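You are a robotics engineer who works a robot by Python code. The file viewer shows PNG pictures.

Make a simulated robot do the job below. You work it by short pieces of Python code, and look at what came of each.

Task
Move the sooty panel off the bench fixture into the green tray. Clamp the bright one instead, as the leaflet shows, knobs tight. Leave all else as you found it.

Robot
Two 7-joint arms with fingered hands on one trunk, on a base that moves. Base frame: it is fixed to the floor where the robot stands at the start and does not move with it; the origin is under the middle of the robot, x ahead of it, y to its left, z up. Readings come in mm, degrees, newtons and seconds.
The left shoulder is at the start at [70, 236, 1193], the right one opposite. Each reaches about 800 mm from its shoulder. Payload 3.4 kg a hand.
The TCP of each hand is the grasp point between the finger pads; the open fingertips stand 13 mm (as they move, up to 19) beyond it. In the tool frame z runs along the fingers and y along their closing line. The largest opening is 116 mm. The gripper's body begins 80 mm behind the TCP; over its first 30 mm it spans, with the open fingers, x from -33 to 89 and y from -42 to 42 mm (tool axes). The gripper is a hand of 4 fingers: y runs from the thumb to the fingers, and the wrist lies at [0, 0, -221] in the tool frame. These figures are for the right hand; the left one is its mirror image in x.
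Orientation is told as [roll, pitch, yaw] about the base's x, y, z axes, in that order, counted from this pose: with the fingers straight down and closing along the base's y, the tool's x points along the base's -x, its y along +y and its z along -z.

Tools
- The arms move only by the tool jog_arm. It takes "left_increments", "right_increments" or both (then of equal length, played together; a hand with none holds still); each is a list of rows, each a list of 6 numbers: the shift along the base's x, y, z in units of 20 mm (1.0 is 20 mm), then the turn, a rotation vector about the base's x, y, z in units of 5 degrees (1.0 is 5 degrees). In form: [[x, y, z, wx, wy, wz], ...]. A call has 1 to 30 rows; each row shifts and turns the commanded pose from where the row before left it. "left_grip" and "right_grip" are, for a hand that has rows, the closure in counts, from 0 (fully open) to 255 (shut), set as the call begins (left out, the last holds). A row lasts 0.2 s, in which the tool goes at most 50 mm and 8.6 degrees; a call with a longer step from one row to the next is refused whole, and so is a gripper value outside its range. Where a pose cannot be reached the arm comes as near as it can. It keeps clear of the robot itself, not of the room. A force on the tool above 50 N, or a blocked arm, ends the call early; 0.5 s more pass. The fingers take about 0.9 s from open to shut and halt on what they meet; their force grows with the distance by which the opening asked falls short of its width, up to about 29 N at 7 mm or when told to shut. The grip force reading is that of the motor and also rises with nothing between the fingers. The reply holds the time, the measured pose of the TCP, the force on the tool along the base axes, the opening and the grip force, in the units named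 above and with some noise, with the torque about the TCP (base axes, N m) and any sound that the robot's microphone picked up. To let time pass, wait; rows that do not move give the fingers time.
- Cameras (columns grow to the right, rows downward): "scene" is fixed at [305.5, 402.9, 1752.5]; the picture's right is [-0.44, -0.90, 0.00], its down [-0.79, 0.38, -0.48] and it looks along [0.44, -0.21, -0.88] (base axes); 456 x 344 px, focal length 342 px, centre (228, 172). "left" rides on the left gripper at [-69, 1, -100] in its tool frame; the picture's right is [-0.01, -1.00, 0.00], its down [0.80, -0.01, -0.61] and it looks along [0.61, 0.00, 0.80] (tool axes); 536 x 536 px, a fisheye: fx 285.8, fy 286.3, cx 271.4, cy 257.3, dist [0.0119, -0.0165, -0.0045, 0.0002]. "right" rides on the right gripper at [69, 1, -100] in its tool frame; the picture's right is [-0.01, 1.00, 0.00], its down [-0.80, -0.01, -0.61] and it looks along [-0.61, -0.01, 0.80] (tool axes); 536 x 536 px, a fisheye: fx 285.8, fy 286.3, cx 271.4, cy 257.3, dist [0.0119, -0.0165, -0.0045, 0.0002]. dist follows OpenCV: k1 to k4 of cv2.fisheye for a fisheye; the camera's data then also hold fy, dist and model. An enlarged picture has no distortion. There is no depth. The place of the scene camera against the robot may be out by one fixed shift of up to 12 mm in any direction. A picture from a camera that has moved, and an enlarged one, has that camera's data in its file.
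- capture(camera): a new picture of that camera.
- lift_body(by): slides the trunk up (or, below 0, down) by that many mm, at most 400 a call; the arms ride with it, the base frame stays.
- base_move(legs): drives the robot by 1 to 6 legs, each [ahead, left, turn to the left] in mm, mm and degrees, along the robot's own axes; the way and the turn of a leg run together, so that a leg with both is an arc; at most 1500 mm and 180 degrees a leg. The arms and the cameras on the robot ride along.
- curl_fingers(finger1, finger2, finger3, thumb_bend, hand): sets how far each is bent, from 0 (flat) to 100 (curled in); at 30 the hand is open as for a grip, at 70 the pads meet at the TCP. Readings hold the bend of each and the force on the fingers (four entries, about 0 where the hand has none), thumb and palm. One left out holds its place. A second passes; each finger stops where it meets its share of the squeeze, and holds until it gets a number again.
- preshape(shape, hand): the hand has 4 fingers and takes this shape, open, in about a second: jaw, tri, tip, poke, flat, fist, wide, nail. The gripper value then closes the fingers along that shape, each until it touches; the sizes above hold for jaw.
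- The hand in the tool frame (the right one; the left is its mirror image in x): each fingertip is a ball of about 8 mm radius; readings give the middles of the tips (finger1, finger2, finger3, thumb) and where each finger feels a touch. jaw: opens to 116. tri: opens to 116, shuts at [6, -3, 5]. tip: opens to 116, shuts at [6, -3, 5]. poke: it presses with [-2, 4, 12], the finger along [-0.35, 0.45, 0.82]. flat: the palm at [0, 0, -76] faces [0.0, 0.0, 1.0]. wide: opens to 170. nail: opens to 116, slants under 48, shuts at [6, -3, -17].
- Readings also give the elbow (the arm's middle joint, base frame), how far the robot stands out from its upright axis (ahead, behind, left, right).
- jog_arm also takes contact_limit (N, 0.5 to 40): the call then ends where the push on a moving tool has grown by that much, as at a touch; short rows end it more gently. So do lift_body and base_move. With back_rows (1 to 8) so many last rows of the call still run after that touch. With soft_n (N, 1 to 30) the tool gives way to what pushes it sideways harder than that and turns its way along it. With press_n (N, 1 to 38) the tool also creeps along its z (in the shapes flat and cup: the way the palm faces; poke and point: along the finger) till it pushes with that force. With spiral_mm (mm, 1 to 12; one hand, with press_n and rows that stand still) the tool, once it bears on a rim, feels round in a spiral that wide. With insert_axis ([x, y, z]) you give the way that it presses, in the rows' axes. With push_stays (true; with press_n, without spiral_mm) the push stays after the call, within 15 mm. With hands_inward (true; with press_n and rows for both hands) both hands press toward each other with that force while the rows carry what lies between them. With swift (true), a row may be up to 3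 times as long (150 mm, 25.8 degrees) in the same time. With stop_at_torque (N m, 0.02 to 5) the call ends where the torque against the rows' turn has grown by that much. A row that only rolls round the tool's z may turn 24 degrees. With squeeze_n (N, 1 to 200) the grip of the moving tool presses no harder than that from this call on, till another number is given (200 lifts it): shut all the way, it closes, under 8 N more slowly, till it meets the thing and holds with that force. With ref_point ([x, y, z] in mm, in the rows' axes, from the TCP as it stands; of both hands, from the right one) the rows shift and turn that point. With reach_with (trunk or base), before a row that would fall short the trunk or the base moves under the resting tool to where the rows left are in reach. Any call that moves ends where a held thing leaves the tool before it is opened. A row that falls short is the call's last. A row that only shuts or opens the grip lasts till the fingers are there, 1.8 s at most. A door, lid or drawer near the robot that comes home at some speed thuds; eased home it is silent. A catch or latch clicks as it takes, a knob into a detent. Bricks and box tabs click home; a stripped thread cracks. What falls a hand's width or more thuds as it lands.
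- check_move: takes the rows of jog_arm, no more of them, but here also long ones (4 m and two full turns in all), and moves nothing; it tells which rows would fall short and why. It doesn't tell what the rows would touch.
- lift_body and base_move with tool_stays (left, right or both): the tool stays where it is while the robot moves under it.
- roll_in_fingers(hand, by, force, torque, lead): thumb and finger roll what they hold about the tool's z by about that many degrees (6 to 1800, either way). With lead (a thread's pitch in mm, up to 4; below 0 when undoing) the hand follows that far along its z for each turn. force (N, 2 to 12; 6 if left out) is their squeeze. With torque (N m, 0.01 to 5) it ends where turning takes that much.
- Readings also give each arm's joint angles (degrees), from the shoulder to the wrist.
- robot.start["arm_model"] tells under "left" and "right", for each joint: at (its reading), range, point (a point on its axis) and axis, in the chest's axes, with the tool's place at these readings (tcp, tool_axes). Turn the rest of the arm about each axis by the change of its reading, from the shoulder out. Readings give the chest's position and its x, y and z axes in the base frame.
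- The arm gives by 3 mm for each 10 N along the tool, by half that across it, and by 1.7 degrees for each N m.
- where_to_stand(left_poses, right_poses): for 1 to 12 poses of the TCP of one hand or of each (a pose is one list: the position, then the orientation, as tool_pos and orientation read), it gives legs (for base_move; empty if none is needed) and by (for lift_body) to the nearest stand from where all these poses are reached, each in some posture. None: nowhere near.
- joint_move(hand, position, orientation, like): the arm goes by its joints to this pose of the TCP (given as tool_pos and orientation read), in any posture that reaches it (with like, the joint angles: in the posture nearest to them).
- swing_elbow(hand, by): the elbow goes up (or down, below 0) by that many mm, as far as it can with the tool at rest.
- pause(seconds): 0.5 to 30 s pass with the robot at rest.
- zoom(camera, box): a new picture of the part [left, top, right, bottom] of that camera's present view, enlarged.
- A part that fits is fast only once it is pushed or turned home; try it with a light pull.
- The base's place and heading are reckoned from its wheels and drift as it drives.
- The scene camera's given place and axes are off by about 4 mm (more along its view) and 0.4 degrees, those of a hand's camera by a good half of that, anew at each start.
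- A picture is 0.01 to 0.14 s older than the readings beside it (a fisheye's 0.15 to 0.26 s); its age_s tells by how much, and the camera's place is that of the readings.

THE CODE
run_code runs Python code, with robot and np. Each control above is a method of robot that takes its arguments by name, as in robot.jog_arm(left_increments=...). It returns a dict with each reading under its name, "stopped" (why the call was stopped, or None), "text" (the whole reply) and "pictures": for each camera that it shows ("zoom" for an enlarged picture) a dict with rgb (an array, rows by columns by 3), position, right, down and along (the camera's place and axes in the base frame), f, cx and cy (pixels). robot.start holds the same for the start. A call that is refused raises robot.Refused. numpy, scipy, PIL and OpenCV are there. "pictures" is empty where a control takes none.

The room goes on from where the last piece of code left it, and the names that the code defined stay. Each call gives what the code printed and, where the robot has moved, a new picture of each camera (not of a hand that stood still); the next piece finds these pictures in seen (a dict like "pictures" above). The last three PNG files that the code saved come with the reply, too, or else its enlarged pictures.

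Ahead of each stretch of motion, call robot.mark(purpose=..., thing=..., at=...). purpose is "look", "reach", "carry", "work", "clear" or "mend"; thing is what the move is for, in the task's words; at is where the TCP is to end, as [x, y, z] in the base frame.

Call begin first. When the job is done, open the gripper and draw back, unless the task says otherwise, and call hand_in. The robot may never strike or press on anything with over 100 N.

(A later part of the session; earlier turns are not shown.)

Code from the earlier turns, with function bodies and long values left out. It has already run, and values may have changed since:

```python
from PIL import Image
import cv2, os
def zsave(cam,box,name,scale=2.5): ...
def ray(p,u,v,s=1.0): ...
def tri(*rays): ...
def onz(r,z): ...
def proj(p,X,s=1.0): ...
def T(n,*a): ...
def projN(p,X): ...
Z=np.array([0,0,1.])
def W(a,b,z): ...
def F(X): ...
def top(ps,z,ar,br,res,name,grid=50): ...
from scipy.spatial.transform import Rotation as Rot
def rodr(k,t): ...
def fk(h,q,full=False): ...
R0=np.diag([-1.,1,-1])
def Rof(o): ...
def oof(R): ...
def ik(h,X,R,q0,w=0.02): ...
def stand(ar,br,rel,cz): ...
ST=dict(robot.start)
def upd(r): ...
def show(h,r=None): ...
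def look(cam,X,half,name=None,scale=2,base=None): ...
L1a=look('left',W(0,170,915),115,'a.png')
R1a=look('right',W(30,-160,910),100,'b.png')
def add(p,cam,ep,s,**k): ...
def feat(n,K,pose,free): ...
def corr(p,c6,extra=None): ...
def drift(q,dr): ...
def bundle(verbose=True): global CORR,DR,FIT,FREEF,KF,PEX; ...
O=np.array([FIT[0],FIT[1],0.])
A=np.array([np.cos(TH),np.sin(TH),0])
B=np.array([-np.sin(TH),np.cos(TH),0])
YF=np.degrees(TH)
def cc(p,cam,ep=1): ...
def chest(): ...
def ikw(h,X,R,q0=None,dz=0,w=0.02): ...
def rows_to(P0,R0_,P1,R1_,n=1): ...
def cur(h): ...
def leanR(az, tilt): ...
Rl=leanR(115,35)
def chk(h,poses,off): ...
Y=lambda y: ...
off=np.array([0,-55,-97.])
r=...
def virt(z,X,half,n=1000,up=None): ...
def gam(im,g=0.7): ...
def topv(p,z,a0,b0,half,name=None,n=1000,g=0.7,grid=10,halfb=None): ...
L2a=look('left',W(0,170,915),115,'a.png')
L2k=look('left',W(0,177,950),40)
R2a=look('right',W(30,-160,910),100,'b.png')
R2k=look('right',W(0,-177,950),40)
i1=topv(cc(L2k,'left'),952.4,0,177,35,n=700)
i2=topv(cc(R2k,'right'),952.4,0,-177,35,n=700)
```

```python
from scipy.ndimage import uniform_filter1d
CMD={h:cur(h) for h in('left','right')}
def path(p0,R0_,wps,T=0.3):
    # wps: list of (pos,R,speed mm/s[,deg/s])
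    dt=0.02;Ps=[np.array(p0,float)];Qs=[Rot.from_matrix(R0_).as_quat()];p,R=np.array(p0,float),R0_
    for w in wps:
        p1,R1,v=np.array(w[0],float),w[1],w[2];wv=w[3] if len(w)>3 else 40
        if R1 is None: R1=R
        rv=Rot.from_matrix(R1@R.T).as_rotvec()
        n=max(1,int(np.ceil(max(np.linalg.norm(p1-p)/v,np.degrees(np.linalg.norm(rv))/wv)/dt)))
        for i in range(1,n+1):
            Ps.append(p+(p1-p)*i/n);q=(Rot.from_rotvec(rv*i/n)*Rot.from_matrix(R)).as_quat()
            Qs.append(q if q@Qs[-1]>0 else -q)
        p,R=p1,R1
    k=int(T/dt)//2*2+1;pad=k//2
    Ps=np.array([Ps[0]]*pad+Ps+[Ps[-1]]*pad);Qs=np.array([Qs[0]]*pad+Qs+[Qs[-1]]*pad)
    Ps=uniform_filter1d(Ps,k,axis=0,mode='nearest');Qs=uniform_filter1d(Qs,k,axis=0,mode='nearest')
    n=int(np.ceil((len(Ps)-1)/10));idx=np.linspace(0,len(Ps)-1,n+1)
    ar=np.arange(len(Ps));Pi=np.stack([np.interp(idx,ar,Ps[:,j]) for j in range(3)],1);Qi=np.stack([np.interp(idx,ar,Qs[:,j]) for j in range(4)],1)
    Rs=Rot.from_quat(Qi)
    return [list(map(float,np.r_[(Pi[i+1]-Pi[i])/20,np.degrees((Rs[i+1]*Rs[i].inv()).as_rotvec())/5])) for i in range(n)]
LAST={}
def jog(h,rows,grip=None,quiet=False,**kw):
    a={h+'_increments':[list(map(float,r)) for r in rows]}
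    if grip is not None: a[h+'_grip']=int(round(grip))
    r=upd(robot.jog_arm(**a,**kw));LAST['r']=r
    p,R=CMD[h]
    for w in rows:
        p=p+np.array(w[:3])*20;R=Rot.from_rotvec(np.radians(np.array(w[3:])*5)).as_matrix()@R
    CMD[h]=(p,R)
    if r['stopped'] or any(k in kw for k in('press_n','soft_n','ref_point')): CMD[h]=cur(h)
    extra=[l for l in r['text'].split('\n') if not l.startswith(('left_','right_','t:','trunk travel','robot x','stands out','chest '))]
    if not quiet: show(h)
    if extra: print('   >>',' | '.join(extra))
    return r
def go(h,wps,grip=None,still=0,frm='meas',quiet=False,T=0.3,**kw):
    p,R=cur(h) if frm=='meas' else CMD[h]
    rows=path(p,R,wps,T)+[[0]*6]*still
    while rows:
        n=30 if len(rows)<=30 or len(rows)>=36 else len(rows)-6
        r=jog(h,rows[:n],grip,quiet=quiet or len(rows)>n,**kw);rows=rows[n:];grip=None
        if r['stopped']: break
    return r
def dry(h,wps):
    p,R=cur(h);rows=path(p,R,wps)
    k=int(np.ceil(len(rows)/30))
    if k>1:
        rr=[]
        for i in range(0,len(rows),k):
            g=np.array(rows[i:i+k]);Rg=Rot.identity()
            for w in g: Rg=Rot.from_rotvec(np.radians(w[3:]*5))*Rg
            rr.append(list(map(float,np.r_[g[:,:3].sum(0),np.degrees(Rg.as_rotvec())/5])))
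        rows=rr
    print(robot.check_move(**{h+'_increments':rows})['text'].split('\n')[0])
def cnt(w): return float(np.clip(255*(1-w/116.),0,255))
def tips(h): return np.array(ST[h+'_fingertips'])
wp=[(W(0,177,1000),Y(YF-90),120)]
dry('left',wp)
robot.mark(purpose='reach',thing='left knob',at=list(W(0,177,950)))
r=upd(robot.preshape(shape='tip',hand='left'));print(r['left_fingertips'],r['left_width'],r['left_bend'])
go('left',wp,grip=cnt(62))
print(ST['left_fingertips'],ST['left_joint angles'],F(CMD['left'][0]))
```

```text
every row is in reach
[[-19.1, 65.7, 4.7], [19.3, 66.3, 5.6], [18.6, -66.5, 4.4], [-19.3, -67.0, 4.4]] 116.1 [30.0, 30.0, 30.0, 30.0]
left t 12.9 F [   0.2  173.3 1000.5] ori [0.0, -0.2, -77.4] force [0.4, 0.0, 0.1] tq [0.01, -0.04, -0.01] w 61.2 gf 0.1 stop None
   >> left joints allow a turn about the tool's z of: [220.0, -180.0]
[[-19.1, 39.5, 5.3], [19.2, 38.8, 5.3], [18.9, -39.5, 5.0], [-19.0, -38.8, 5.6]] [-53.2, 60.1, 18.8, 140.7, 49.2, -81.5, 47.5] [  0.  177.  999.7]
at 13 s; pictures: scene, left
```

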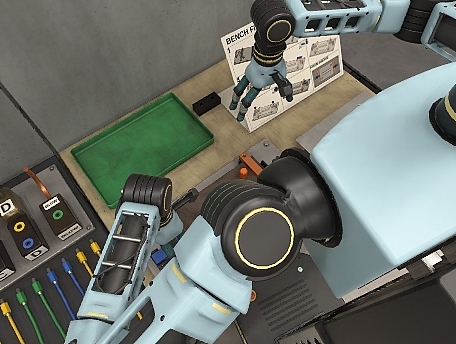

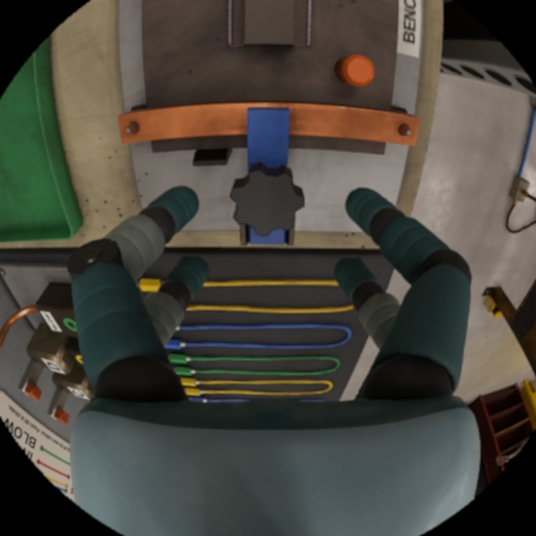

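```python
print(LAST['r']['text'])
L3k=look('left',W(0,177,950),40)
L3a=look('left',W(0,150,910),130,'a.png')
topv(cc(L3k,'left'),952.4,0,177,35,'b.png',n=700);
```

```text
t: 12.9
left_tool_pos: [581.1, 418.4, 1000.5]
left_orientation: [0.0, -0.2, -77.4]
left_contact_force: [0.4, 0.0, 0.1]
left_ft_torque: [0.01, -0.04, -0.01]
left_width: 61.2
left_grasp_force: 0.1
left_shape: tip
left_bend: [49.0, 49.0, 49.0, 49.0]
left_finger forces: [0.1, 0.1, 0.0, 0.0, 0.1, 0.1]
left_fingertips: [[-19.1, 39.5, 5.3], [19.2, 38.8, 5.3], [18.9, -39.5, 5.0], [-19.0, -38.8, 5.6]]
left_joint angles: [-53.2, 60.1, 18.8, 140.7, 49.2, -81.5, 47.5]
left_elbow: [322.0, 571.6, 1283.4]
right_tool_pos: [751.0, 99.1, 1112.9]
right_orientation: [-0.1, 0.0, 0.1]
right_contact_force: [0.5, -0.9, 0.4]
right_ft_torque: [0.0, 0.0, 0.01]
right_width: 115.9
right_grasp_force: 0.1
right_shape: jaw
right_bend: [30.0, 30.0, 30.0, 30.0]
right_finger forces: [0.0, 0.1, 0.0, 0.0, 0.0, 0.1]
right_fingertips: [[19.0, 66.2, 4.8], [-18.8, 66.2, 4.9], [-19.2, -66.2, 5.3], [18.9, -66.0, 4.6]]
right_joint angles: [72.1, 16.8, -79.8, 99.1, 73.7, -97.3, -10.3]
right_elbow: [672.2, -195.1, 1304.7]
left joints allow a turn about the tool's z of: [220.0, -180.0]
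trunk travel left (down, up): [-890.0, 50.0]
robot x, y, heading: [335.6, 90.5, 0.4]
stands out: [453.0, 263.0, 557.0, 345.0]
chest position: [341.7, 94.9, 1382.8]
chest axes: [[1.0, 0.0035, -0.0017], [-0.0035, 1.0, -0.0012], [0.0017, 0.0012, 1.0]]
at 13 s; pictures: a.png, b.png
```

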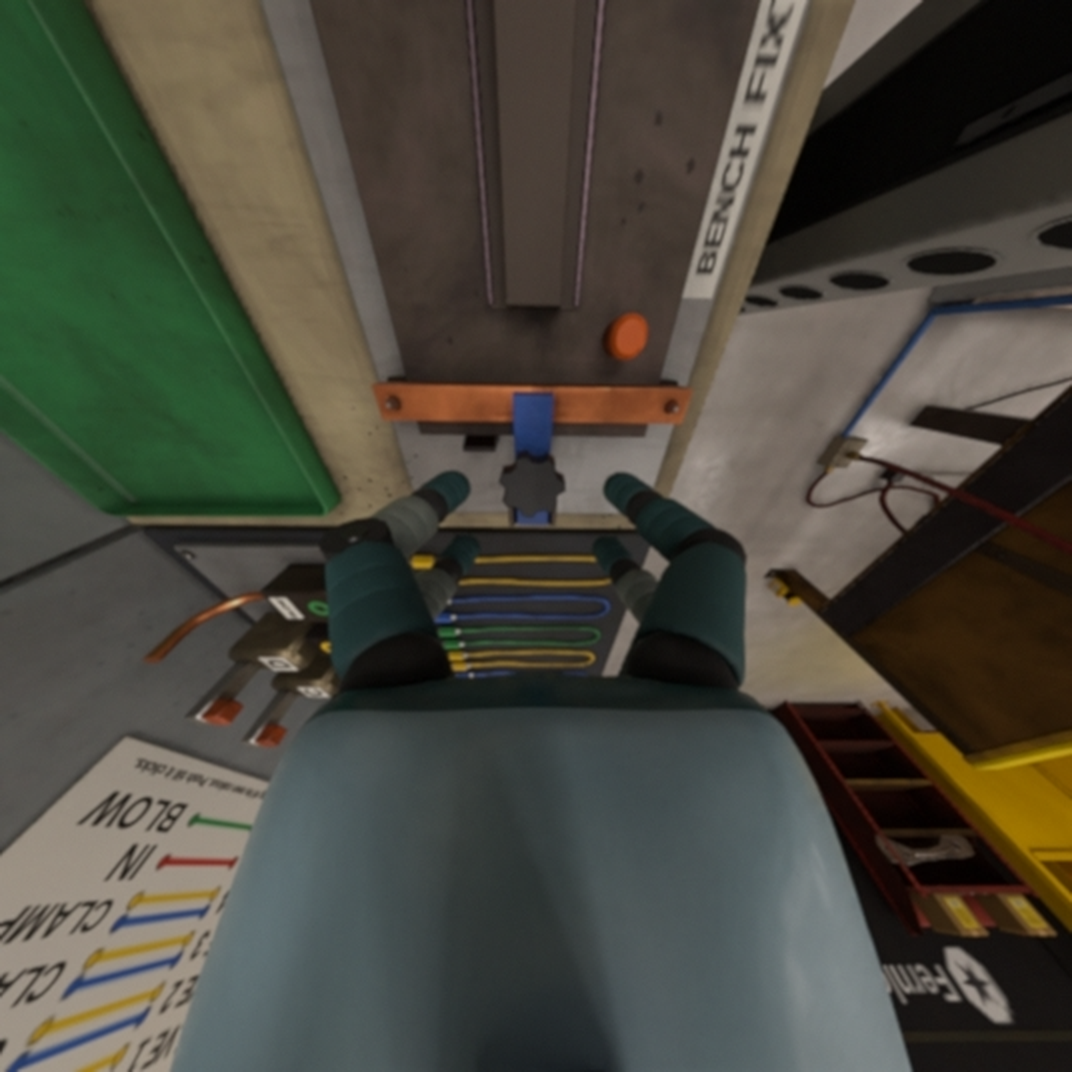

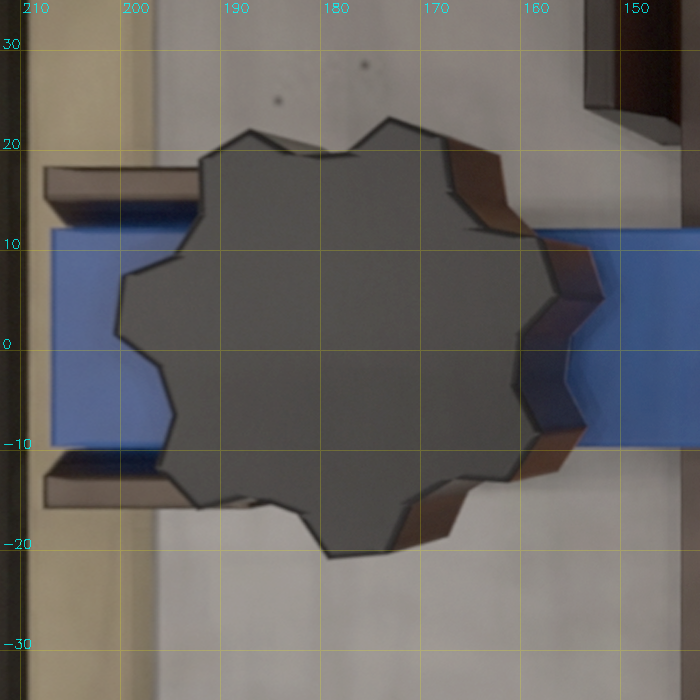

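```python
go('left',[(W(0.3,196,975),Y(YF-90),60)],grip=cnt(42),still=1)
print(ST['left_fingertips'],ST['left_bend'],ST['left_joint angles'],F(CMD['left'][0]))
```

```text
left t 14.4 F [ -1.1 199.2 974.3] ori [0.2, 0.0, -77.8] force [0.7, -0.3, 0.2] tq [0.02, -0.01, 0.0] w 41.2 gf 0.1 stop None
   >> left joints allow a turn about the tool's z of: [220.0, -190.0]
[[-19.1, 29.2, 4.6], [19.1, 29.3, 5.4], [19.3, -28.9, 5.0], [-19.3, -29.1, 4.2]] [56.0, 56.0, 56.0, 56.0] [-54.6, 54.5, 18.8, 135.8, 46.0, -78.8, 39.4] [  0.1 199.7 974.2]
at 14 s; pictures: scene, left
```

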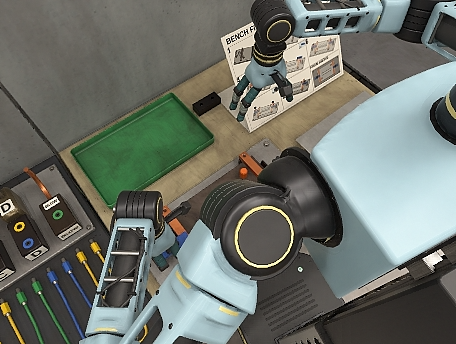

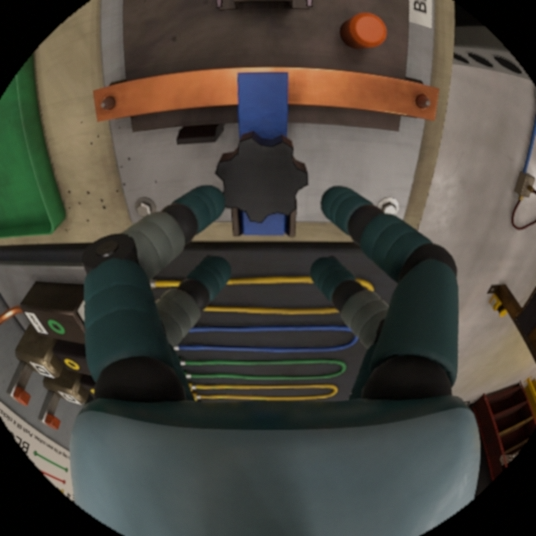

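```python
L4k=look('left',W(0,177,950),35)
def tcp_of(p,h):
    # TCP pose implied by a hand camera's given place
    Rc=np.array([p['right'],p['down'],p['along']]).T;Rt=Rc@MNT[h][1].T
    return np.array(p['position'])-Rt@MNT[h][0],Rt
MNT={}
for h in('left','right'):
    p=robot.start['pictures'][h];Rt=Rof(robot.start[h+'_orientation'])
    print(Rt.T@(p['position']-np.array(robot.start[h+'_tool_pos'])),(Rt.T@np.array([p['right'],p['down'],p['along']]).T).round(4).tolist())
print(F(L3k['position']),F(L4k['position']))
def knobfit(p,z,a0,b0,show=None):
    n=700;half=35;im=topv(p,z,a0,b0,half,n=n,grid=0,g=1.0)
    sm=cv2.GaussianBlur(im,(0,0),1.5).astype(int);c=np.median(sm[330:370,330:370].reshape(-1,3),0)
    m=(np.abs(sm-c).max(2)<9).astype(np.uint8)
    m=cv2.morphologyEx(m,cv2.MORPH_OPEN,np.ones((15,15),np.uint8))
    _,lab=cv2.connectedComponents(m);m=(lab==lab[350,350])
    from scipy.ndimage import binary_fill_holes
    m=binary_fill_holes(m);r,c_=np.nonzero(m);res=2*half/n
    aa=a0+half-(r+.5)*res;bb=b0+half-(c_+.5)*res;ca,cb=aa.mean(),bb.mean()
    w=((aa-ca)+1j*(bb-cb));ph=np.degrees(np.angle((w**7).sum()))/7
    vis=gam(im);cs,_=cv2.findContours(m.astype(np.uint8),cv2.RETR_EXTERNAL,cv2.CHAIN_APPROX_NONE);cv2.drawContours(vis,cs,-1,(255,0,0),1)
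    print('knob a,b',round(ca,2),round(cb,2),'req',round(np.sqrt(m.sum()/np.pi)*res,2),'lobe phase',round(ph,1))
    return vis,(ca,cb,ph)
vs=[knobfit(cc(p,'left'),952.4,0,177)[0] for p in (L2k,L3k,L4k)]
knobfit(cc(R2k,'right'),952.4,0,-177)
Image.fromarray(np.hstack(vs)).resize((1500,500)).save('a.png')
```

```text
[ -69.8   -0.4 -100.8] [[-0.0095, 0.7946, 0.607], [-1.0, -0.0097, -0.0029], [0.0036, -0.6071, 0.7947]]
[ 68.4   1.1 -99.6] [[-0.007, -0.795, -0.6065], [1.0, -0.0052, -0.0048], [0.0007, -0.6066, 0.795]]
[  -0.1  102.5 1101.8] [  -0.7  128.3 1076.7]
knob a,b -0.18 177.08 req 19.51 lobe phase -20.6
knob a,b 1.71 178.66 req 19.31 lobe phase -20.7
knob a,b 3.42 178.23 req 18.21 lobe phase -20.7
knob a,b 0.39 -176.05 req 18.94 lobe phase -20.6
at 14 s; pictures: a.png
```

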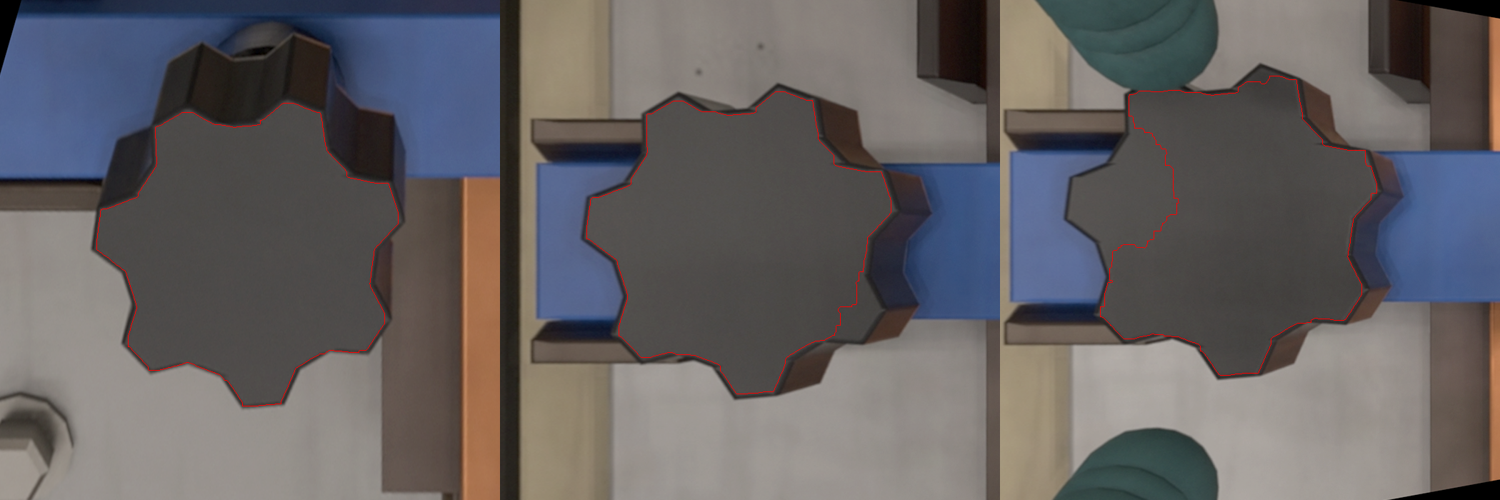

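```python
def edgefit(p,z,a0,b0,ph0=-20.6,name=None):
    # fit the knob's dark outline: 7 lobes
    n=700;half=35;im=topv(p,z,a0,b0,half,n=n,grid=0,g=1.0);g=im.astype(np.float32).mean(2)
    rid=cv2.GaussianBlur(g,(0,0),7)-cv2.GaussianBlur(g,(0,0),2.0);rid=np.clip(rid,-3,6)
    from scipy.ndimage import map_coordinates
    from scipy.optimize import minimize
    def outline(x):
        pts=[]
        for k in range(7):
            for da,r in ((-7.7,22),(7.7,22),(17,18.0),(25.7,17.5),(34.4,18.0)):
                t=np.radians(x[2]+k*360/7+da);pts.append([x[0]+x[3]*r*np.cos(t),x[1]+x[3]*r*np.sin(t)])
        pts=np.array(pts+pts[:1]);return np.concatenate([np.linspace(pts[i],pts[i+1],6,endpoint=False) for i in range(len(pts)-1)])
    def cost(x):
        q=outline(x);return -map_coordinates(rid,[(a0+half-q[:,0])*10-.5,(b0+half-q[:,1])*10-.5],order=1).mean()
    best=min(((cost([a0+i,b0+j,ph,1]),a0+i,b0+j,ph) for i in np.arange(-6,6.1,.75) for j in np.arange(-6,6.1,.75) for ph in (np.arange(-25.7,25.7,3) if ph0 is None else [ph0])))
    x0=np.array([best[1],best[2],best[3],1.]);s=minimize(cost,x0,method='Nelder-Mead',options=dict(initial_simplex=np.vstack([x0,x0+np.diag([.5,.5,1,.02])])))
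    vis=gam(im);q=outline(s.x)
    for a,b in q: cv2.circle(vis,(int((b0+half-b)*10),int((a0+half-a)*10)),1,(255,0,0),-1)
    if name: Image.fromarray(vis).save(name)
    return s.x.round(3).tolist(),round(-s.fun,2)
for p in (L2k,L3k,L4k): print(edgefit(cc(p,'left'),952.4,0,177,name='a.png'))
print(edgefit(cc(R2k,'right'),952.4,0,-177))
for i in range(3):
    r=upd(robot.pause(seconds=0.5));p=look('left',W(0,177,950),35)
    print(F(r['left_tool_pos']),r['left_orientation'],F(r['right_tool_pos']),r['chest position'],'cam',F(p['position']),edgefit(cc(p,'left'),952.4,0,177))
```

```text
([0.312, 177.013, -20.694, 1.005], np.float64(5.69))
([1.496, 178.058, -20.55, 1.019], np.float64(5.57))
([4.269, 180.478, -20.54, 1.018], np.float64(5.5))
([0.613, -175.988, -20.689, 0.991], np.float64(5.93))
[ -1.  199.1 974.4] [0.2, 0.1, -77.8] [  97.6 -175.1 1112.8] [341.8, 93.1, 1383.8] cam [  -0.6  128.2 1076.8] ([4.088, 180.138, -20.532, 1.019], np.float64(5.62))
[ -1.  199.1 974.5] [0.2, 0.1, -77.8] [  97.6 -175.1 1112.9] [341.8, 93.1, 1383.8] cam [  -0.6  128.2 1076.8] ([4.081, 180.152, -20.53, 1.019], np.float64(5.64))
[ -1.  199.1 974.4] [0.2, 0.1, -77.8] [  97.6 -175.1 1112.8] [341.8, 93.1, 1383.8] cam [  -0.6  128.2 1076.8] ([4.085, 180.155, -20.531, 1.019], np.float64(5.6))
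at 16 s; pictures: scene, a.png
```

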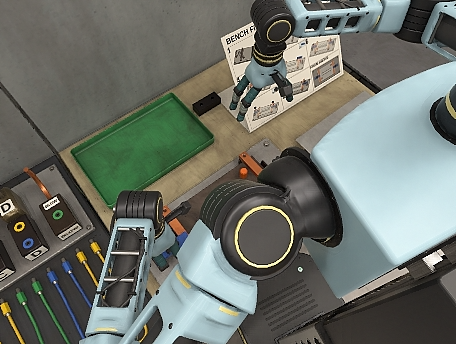

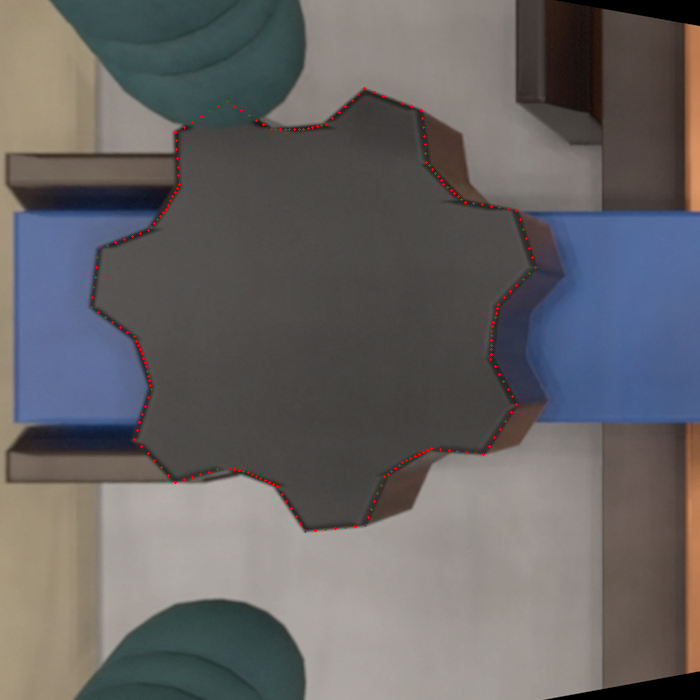

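```python
L4a=look('left',W(0,150,910),120)
ims=[topv(cc(p,'left'),909.8,0,150,125,n=750,grid=25,halfb=85) for p in (L2a,L3a,L4a)]
Image.fromarray(np.hstack(ims)).save('a.png')
ims=[topv(cc(p,'left'),853,0,300,300,n=750,grid=50,halfb=250) for p in (L3a,L4a)]
Image.fromarray(np.hstack(ims)).save('b.png')
for p in (L2k,L3k,L4k,L4a):
    print(np.array(p['right']).tolist(),np.array(p['along']).tolist())
```

```text
[0.0129, -0.9999, 0.0029] [-0.6089, -0.0101, -0.7932]
[-0.9739, -0.2268, -0.0014] [-0.1356, 0.5872, -0.7981]
[-0.9757, -0.2191, -0.0055] [-0.1287, 0.5936, -0.7944]
[-0.9757, -0.2192, -0.0058] [-0.1286, 0.5939, -0.7942]
at 16 s; pictures: a.png, b.png
```

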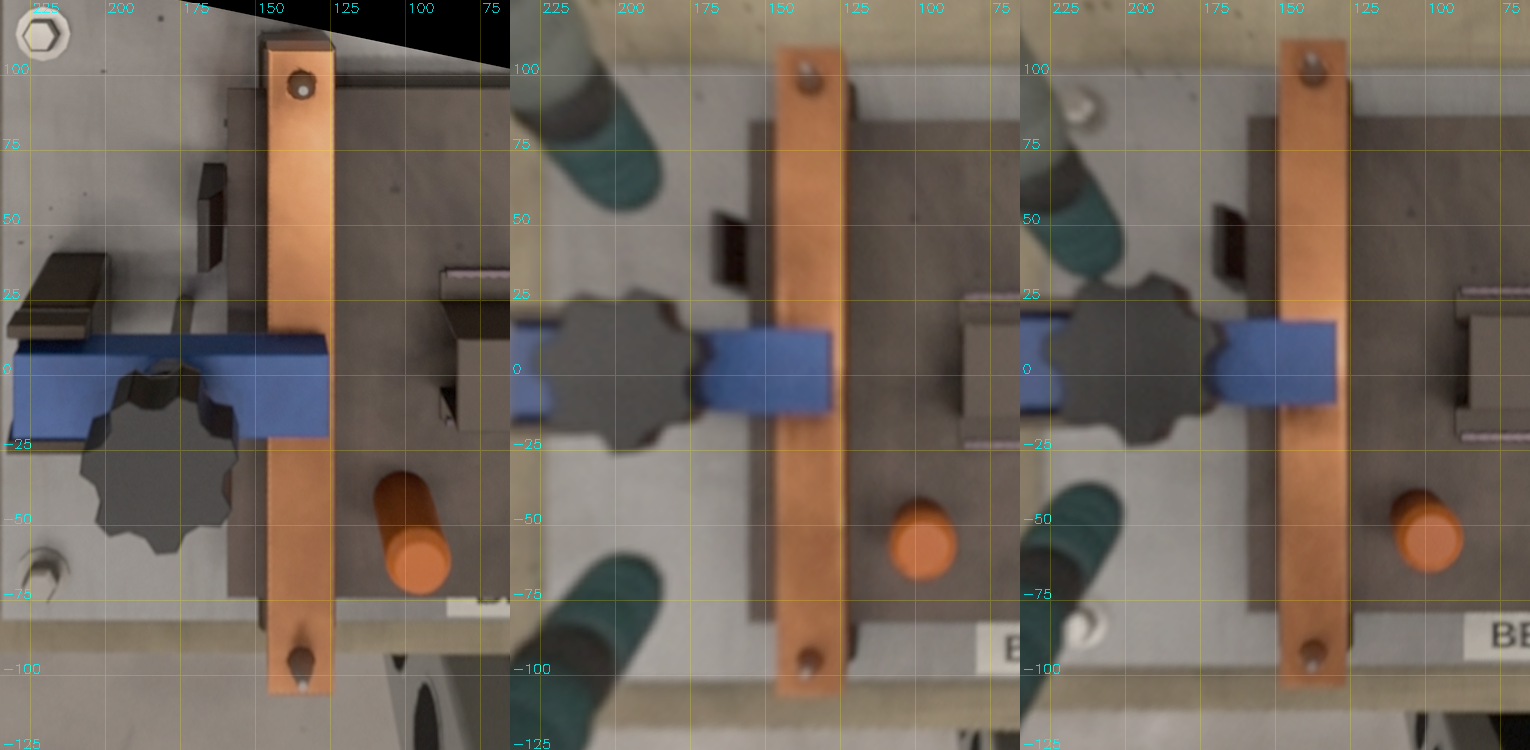

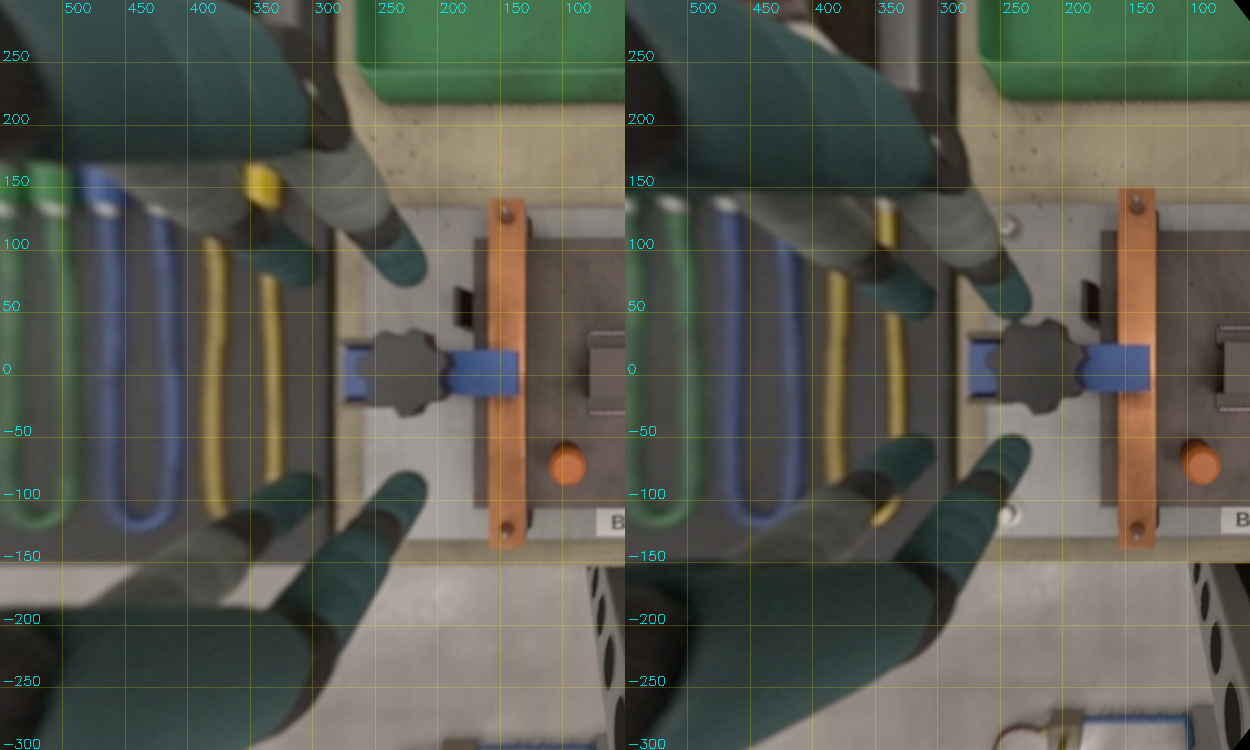

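```python
R4k=look('right',W(0,-177,950),40)
print(F(R2k['position']),F(R4k['position']),R2k['along'].tolist(),R4k['along'].tolist())
print(edgefit(cc(R2k,'right'),952.4,0,-177),edgefit(cc(R4k,'right'),952.4,0,-177))
q=dict(R4k)
for k in('position','right','down','along'): q[k]=R2k[k]
print('same pose tag',edgefit(cc(q,'right'),952.4,0,-177))
print(ST['left_joint angles'],ST['chest position'],ST['chest axes'])
c,Rc=chest()
for qq in ([-17.9, 61.8, 5.5, 129.9, 60.5, -96.7, 122.3],[-53.2, 60.1, 18.8, 140.7, 49.2, -81.5, 47.5],[-54.6, 54.5, 18.8, 135.8, 46.0, -78.8, 39.4],ST['left_joint angles']):
    X,R=fk('left',qq);print(F(c+Rc@X),oof(Rc@R))
```

```text
[  30.7 -160.4 1212.1] [  31.6 -159.4 1212.2] [0.606, -0.0059, -0.7955] [0.6055, -0.0055, -0.7958]
([0.613, -175.988, -20.689, 0.991], np.float64(5.93)) ([1.568, -175.817, -20.555, 0.989], np.float64(5.94))
same pose tag ([0.89, -176.777, -20.784, 0.988], np.float64(5.93))
[-54.6, 54.5, 18.8, 135.8, 45.9, -78.8, 39.4] [341.8, 93.1, 1383.8] [[1.0, 0.0035, -0.0017], [-0.0035, 1.0, -0.0012], [0.0017, 0.0012, 1.0]]
[  85.2  166.7 1054.2] [0.  0.  0.2]
[  -2.7  171.7 1002.1] [  0.2  -0.2 -77.4]
[ -4.2 195.8 975.5] [  0.3   0.1 -77.9]
[ -3.9 196.1 975.5] [  0.4   0.1 -78. ]
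at 16 s; pictures: 094_zoom.png
```

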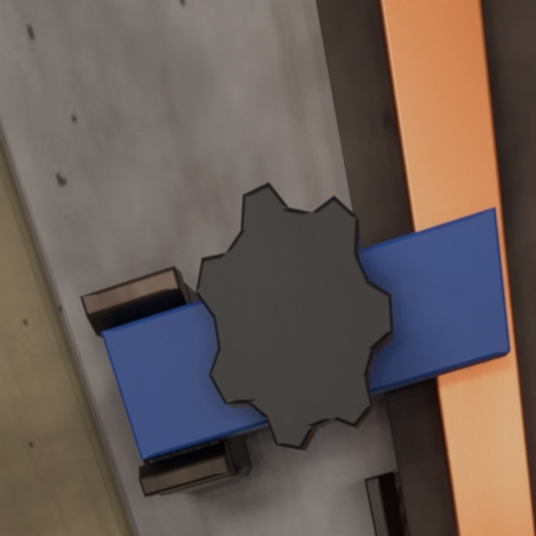

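```python
def orth(M): U,_,Vt=np.linalg.svd(M);return U@Vt
MS={'left':[],'right':[]}
def mount_sample(h,p,pos,ori):
    Rt=Rof(ori);MS[h].append((Rt.T@(np.array(p['position'])-np.array(pos)),Rt.T@np.array([p['right'],p['down'],p['along']]).T))
for h in MS: mount_sample(h,robot.start['pictures'][h],robot.start[h+'_tool_pos'],robot.start[h+'_orientation'])
mount_sample('left',L1a,[663.5,377.1,1053.3],[-0.2,0.1,0.3]);mount_sample('left',L2a,[668.5,433.7,1053.4],[-0.2,0.1,0.2]);mount_sample('left',L3a,[581.1,418.4,1000.5],[0,-0.2,-77.4]);mount_sample('left',L4a,ST['left_tool_pos'],ST['left_orientation'])
mount_sample('right',R1a,[746.3,44.7,1112.1],[0,0,0.4]);mount_sample('right',R2a,[752.9,98.7,1111.9],[-0.2,0,0.1]);mount_sample('right',R4k,ST['right_tool_pos'],ST['right_orientation'])
for h in MS:
    print(h,np.array([m[0] for m in MS[h]]));Rm=orth(np.mean([m[1] for m in MS[h]],0));print(Rm.T.round(4).tolist())
    print([np.degrees(Rot.from_matrix(orth(m[1])@Rm.T).as_rotvec()).round(2).tolist() for m in MS[h]])
    MNT[h]=[np.array([-69. if h=='left' else 69.,1,-100]),Rm]
def toolcam(p,h):
    q=dict(p);q['position']=MNT[h][0];q['right'],q['down'],q['along']=MNT[h][1].T;return q
def tipview(p,h,T,name=None,half=16,n=400):
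    q=toolcam(p,h);ims=[]
    for t in T:
        im=gam(virt(q,t,half,n=n,up=np.array([0,0,-1.])),0.6)
        cv2.circle(im,(n//2,n//2),int(8/half*n/2),(255,0,0),1);cv2.drawMarker(im,(n//2,n//2),(255,0,0));ims.append(im)
    return np.hstack(ims)
zt=robot.zoom(camera='left',box=[170,140,380,350])['pictures']['zoom']
zt_r=robot.zoom(camera='right',box=[80,130,470,340])['pictures']['zoom']
Image.fromarray(np.vstack([tipview(zt,'left',tips('left'),n=360),tipview(zt_r,'right',tips('right'),n=360)])).save('a.png')
```

```text
left [[ -69.8   -0.4 -100.8]
 [ -67.7   -0.1 -100. ]
 [ -69.7   -1.1 -100.1]
 [ -71.1   -0.6 -101.1]
 [ -70.8    1.  -102.5]]
[[-0.009, -1.0, 0.0019], [0.795, -0.0083, -0.6065], [0.6065, -0.004, 0.7951]]
[[-0.1, 0.04, -0.03], [0.02, -0.02, -0.02], [0.08, 0.07, -0.02], [0.02, -0.08, 0.01], [-0.02, -0.02, 0.06]]
right [[  68.4    1.1  -99.6]
 [  69.5   -0.3 -101.5]
 [  70.4    0.2 -100.2]
 [  67.9    1.   -99.4]]
[[-0.0078, 1.0, 0.0011], [-0.7953, -0.0055, -0.6061], [-0.6061, -0.0056, 0.7954]]
[[-0.03, -0.03, -0.05], [0.08, -0.02, 0.14], [-0.08, 0.01, -0.03], [0.02, 0.04, -0.06]]
at 16 s; pictures: a.png
```

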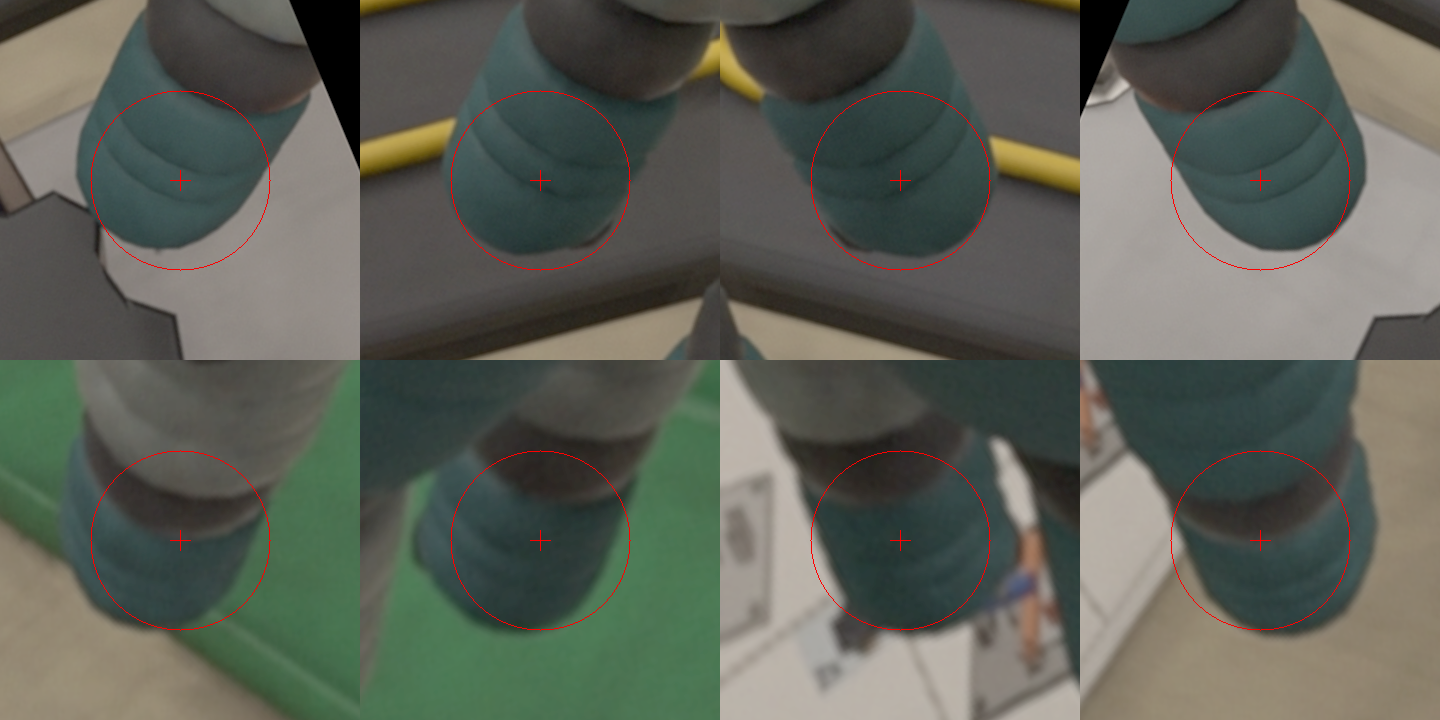

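```python
def handcam(p,h,pose=None):
    X,R=pose if pose is not None else (CMD[h][0],cur(h)[1])
    q=dict(p);q['position']=X+R@MNT[h][0];q['right'],q['down'],q['along']=(R@MNT[h][1]).T;return q
def shot(h,X,half):
    p=robot.capture(camera=h)['pictures'][h];q=handcam(p,h)
    u,v=proj(q,X);dist=np.linalg.norm(np.array(X)-q['position']);hp=max(p['f']*np.arctan(half/dist)*1.1,20)
    box=[int(max(0,u-hp)),int(max(0,v-hp)),int(min(536,u+hp)),int(min(536,v+hp))]
    return handcam(robot.zoom(camera=h,box=box)['pictures']['zoom'],h)
p=shot('left',W(0,177,950),35)
k,sc=edgefit(p,952.4,0,177);print(k,sc,F(CMD['left'][0]))
hz=p['position'][2]-952.4;ztop=p['position'][2]-hz/k[3];print('top by size',ztop)
k,sc=edgefit(p,953,0,177);print(k)
KL=W(k[0],k[1],953)
R=Y(YF-90)
tgt=KL-R@np.array([-19.2,0,0]);tgt[2]=950.5
robot.mark(purpose='reach',thing='left knob',at=list(tgt))
go('left',[(tgt+[0,0,18],R,30),(tgt,R,40)],grip=cnt(58),frm='cmd',still=1)
print(F(CMD['left'][0]),ST['left_fingertips'])
p=shot('left',W(0,177,950),45);print(edgefit(p,953,k[0],k[1],name='a.png'))
Image.fromarray(gam(p['rgb'])).resize((900,900)).save('b.png')
```

```text
[5.072, 180.582, -20.617, 0.98] 5.55 [  0.1 199.7 974.2]
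top by size 949.9166877255736
[5.046, 180.349, -20.507, 0.975]
left t 17.3 F [  2.7 197.6 951.6] ori [0.2, 0.0, -77.4] force [0.6, -0.6, 0.3] tq [0.0, 0.01, 0.01] w 57.2 gf 0.0 stop None
   >> left joints allow a turn about the tool's z of: [220.0, -190.0]
[  5.  199.5 950.5] [[-18.4, 36.0, 5.2], [19.9, 36.1, 5.3], [19.4, -35.5, 3.8], [-18.5, -37.3, 4.6]]
([8.147, 179.24, -21.116, 1.002], np.float64(2.08))
at 17 s; pictures: scene, left, a.png, b.png
```

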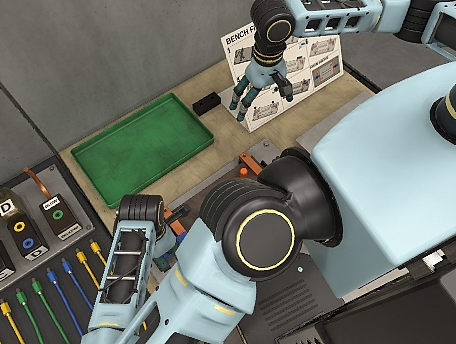

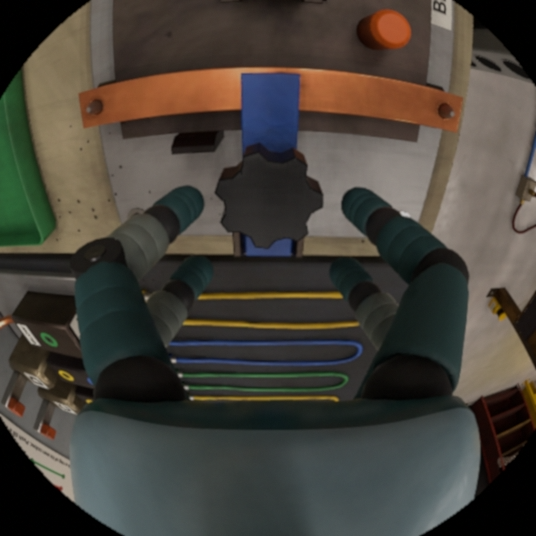

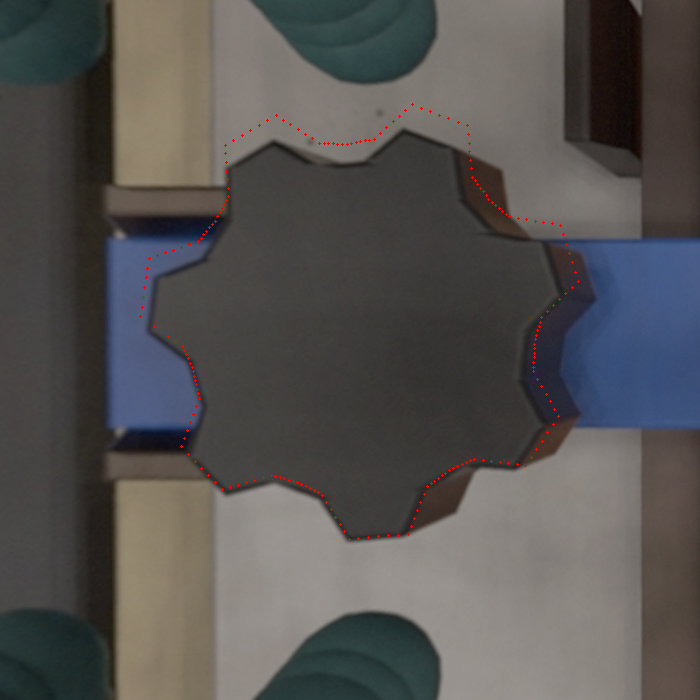

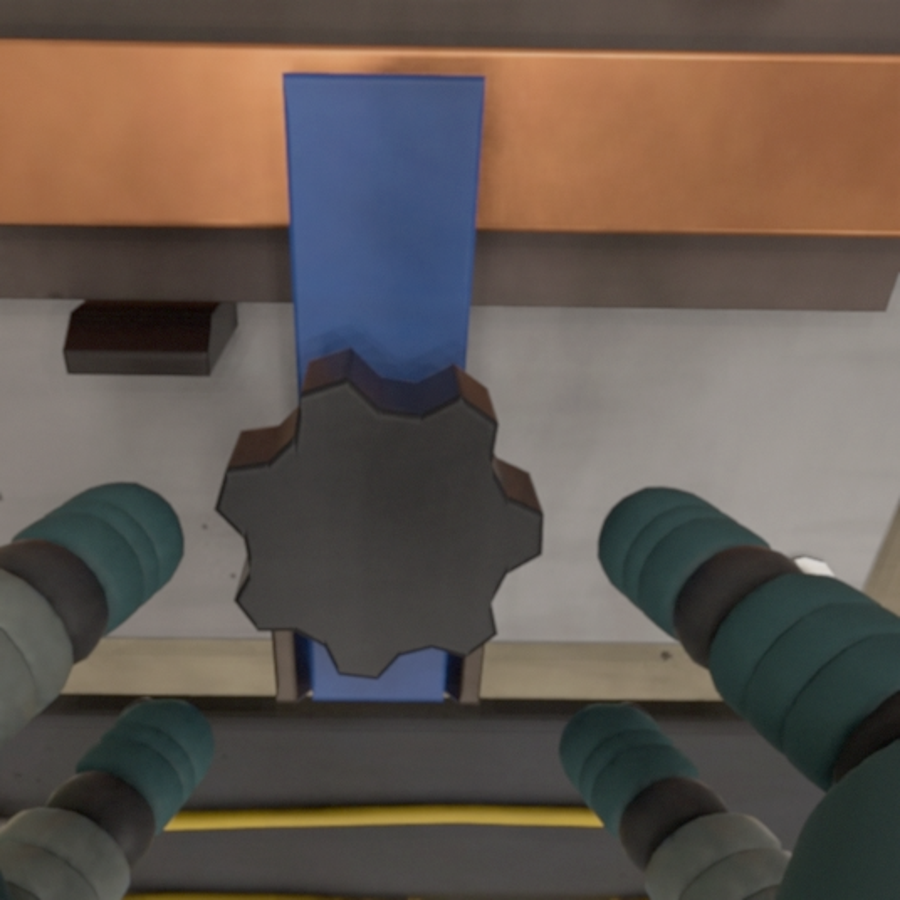

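```python
p0=CMD['left'][0]
go('left',[(p0+1.7*A-4*Z,R,20)],frm='cmd')
robot.mark(purpose='work',thing='left knob',at=list(CMD['left'][0]))
r=jog('left',[[0]*6]*4,grip=255)
print(r['text'])
p=shot('left',W(5,180,950),45);Image.fromarray(gam(p['rgb'])).resize((900,900)).save('b.png')
print(edgefit(p,949,6,179,name='a.png'))
```

```text
left t 18.3 F [  5.  197.9 946. ] ori [0.3, 0.1, -77.4] force [-0.6, -0.5, -0.5] tq [0.01, 0.02, -0.03] w 57.2 gf 0.1 stop None
   >> left joints allow a turn about the tool's z of: [230.0, -190.0]
left t 20.6 F [  5.2 197.9 946.2] ori [0.3, 0.0, -77.4] force [0.1, 0.1, 0.6] tq [0.0, 0.03, -0.03] w 26.5 gf 4.0 stop None
   >> left joints allow a turn about the tool's z of: [230.0, -190.0]
t: 20.6
left_tool_pos: [580.7, 443.5, 946.2]
left_orientation: [0.3, 0.0, -77.4]
left_contact_force: [0.1, 0.1, 0.6]
left_mean force: [-0.21, -0.08, 0.06]
left_ft_torque: [0.0, 0.03, -0.03]
left_width: 26.5
left_grasp_force: 4.0
left_shape: tip
left_bend: [57.0, 70.0, 70.0, 56.0]
left_finger forces: [0.4, 0.0, 0.0, 0.1, 0.3, 0.0]
left_fingertips: [[-19.4, 26.3, 5.4], [19.0, 8.8, 4.8], [19.2, -7.9, 5.0], [-19.3, -29.0, 4.7]]
left_touch: [[-20.4, 20.8, 4.8], -, -, [-20.9, -22.4, 4.7]]
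left_joint angles: [-49.4, 55.3, 11.1, 130.5, 43.6, -75.5, 40.2]
left_elbow: [313.5, 556.6, 1261.6]
right_tool_pos: [751.1, 99.1, 1112.8]
right_orientation: [-0.1, 0.0, 0.1]
right_contact_force: [-0.1, 0.9, -0.7]
right_mean force: [-0.1, 0.16, -0.13]
right_ft_torque: [-0.02, 0.03, 0.04]
right_width: 115.9
right_grasp_force: 0.2
right_shape: jaw
right_bend: [30.0, 30.0, 30.0, 30.0]
right_finger forces: [0.0, 0.0, 0.0, 0.1, 0.0, 0.0]
right_fingertips: [[19.0, 66.2, 4.8], [-18.8, 66.2, 4.9], [-19.2, -66.2, 5.3], [18.9, -66.0, 4.6]]
right_joint angles: [72.0, 16.8, -79.9, 99.0, 73.6, -97.2, -10.3]
right_elbow: [672.2, -195.1, 1304.7]
left joints allow a turn about the tool's z of: [230.0, -190.0]
trunk travel left (down, up): [-890.0, 50.0]
robot x, y, heading: [335.6, 90.5, 0.4]
stands out: [453.0, 263.0, 542.0, 345.0]
chest position: [341.9, 93.2, 1383.8]
chest axes: [[1.0, 0.0035, -0.0017], [-0.0035, 1.0, -0.0012], [0.0017, 0.0013, 1.0]]
([6.232, 182.908, -20.58, 1.011], np.float64(5.06))
at 21 s; pictures: scene, left, b.png, a.png
```

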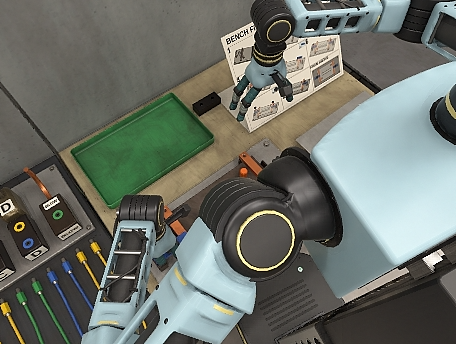

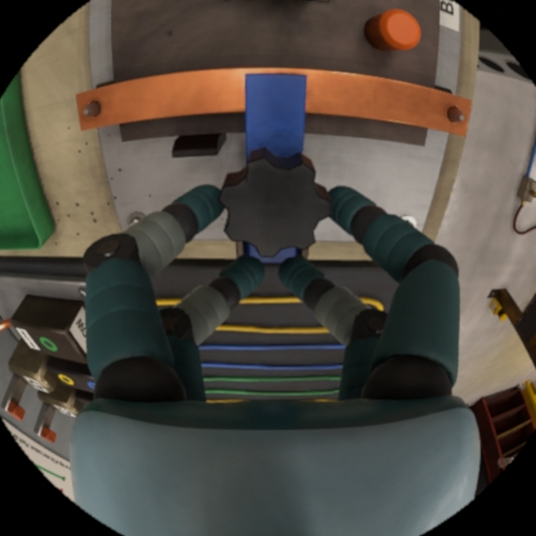

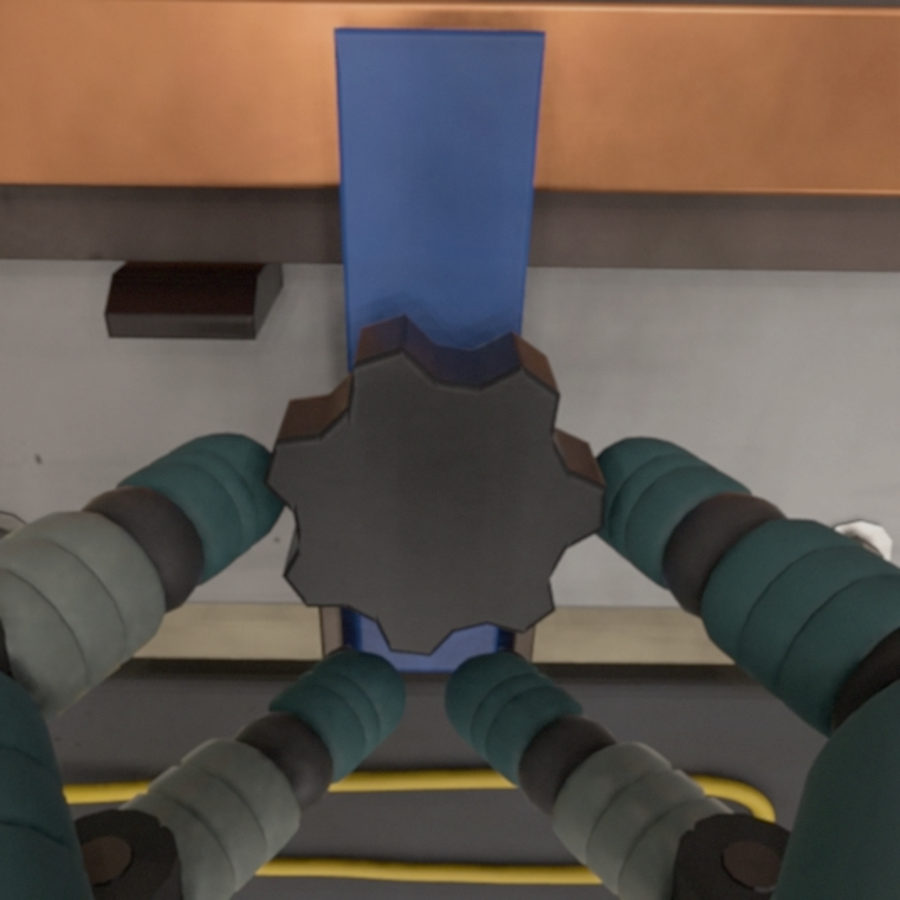

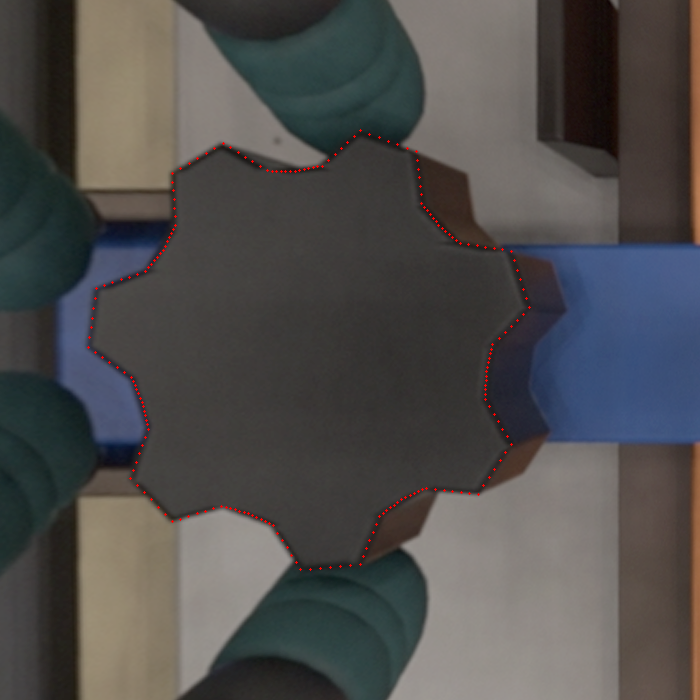

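```python
def fing(h): print('  bend',ST[h+'_bend'],'ff',ST[h+'_finger forces'],'tips',ST[h+'_fingertips'],'touch',ST.get(h+'_touch'),'mean',ST.get(h+'_mean force'))
r=upd(robot.pause(seconds=0.6));show('left');fing('left')
```

```text
left t 21.2 F [  5.  198.2 945.6] ori [0.3, 0.1, -77.4] force [-0.2, 1.2, 0.2] tq [0.03, -0.03, 0.0] w 24.9 gf 15.4 stop None
  bend [58.0, 72.0, 71.0, 56.0] ff [13.1, 0.0, 0.2, 0.1, 13.3, 0.0] tips [[-19.0, 25.6, 4.6], [19.4, 5.3, 4.2], [19.6, -4.9, 4.0], [-19.1, -27.7, 3.9]] touch [[-20.3, 19.3, 5.0], None, None, [-20.1, -21.6, 3.7]] mean [-0.37, 0.54, 0.09]
at 21 s; pictures: scene
```

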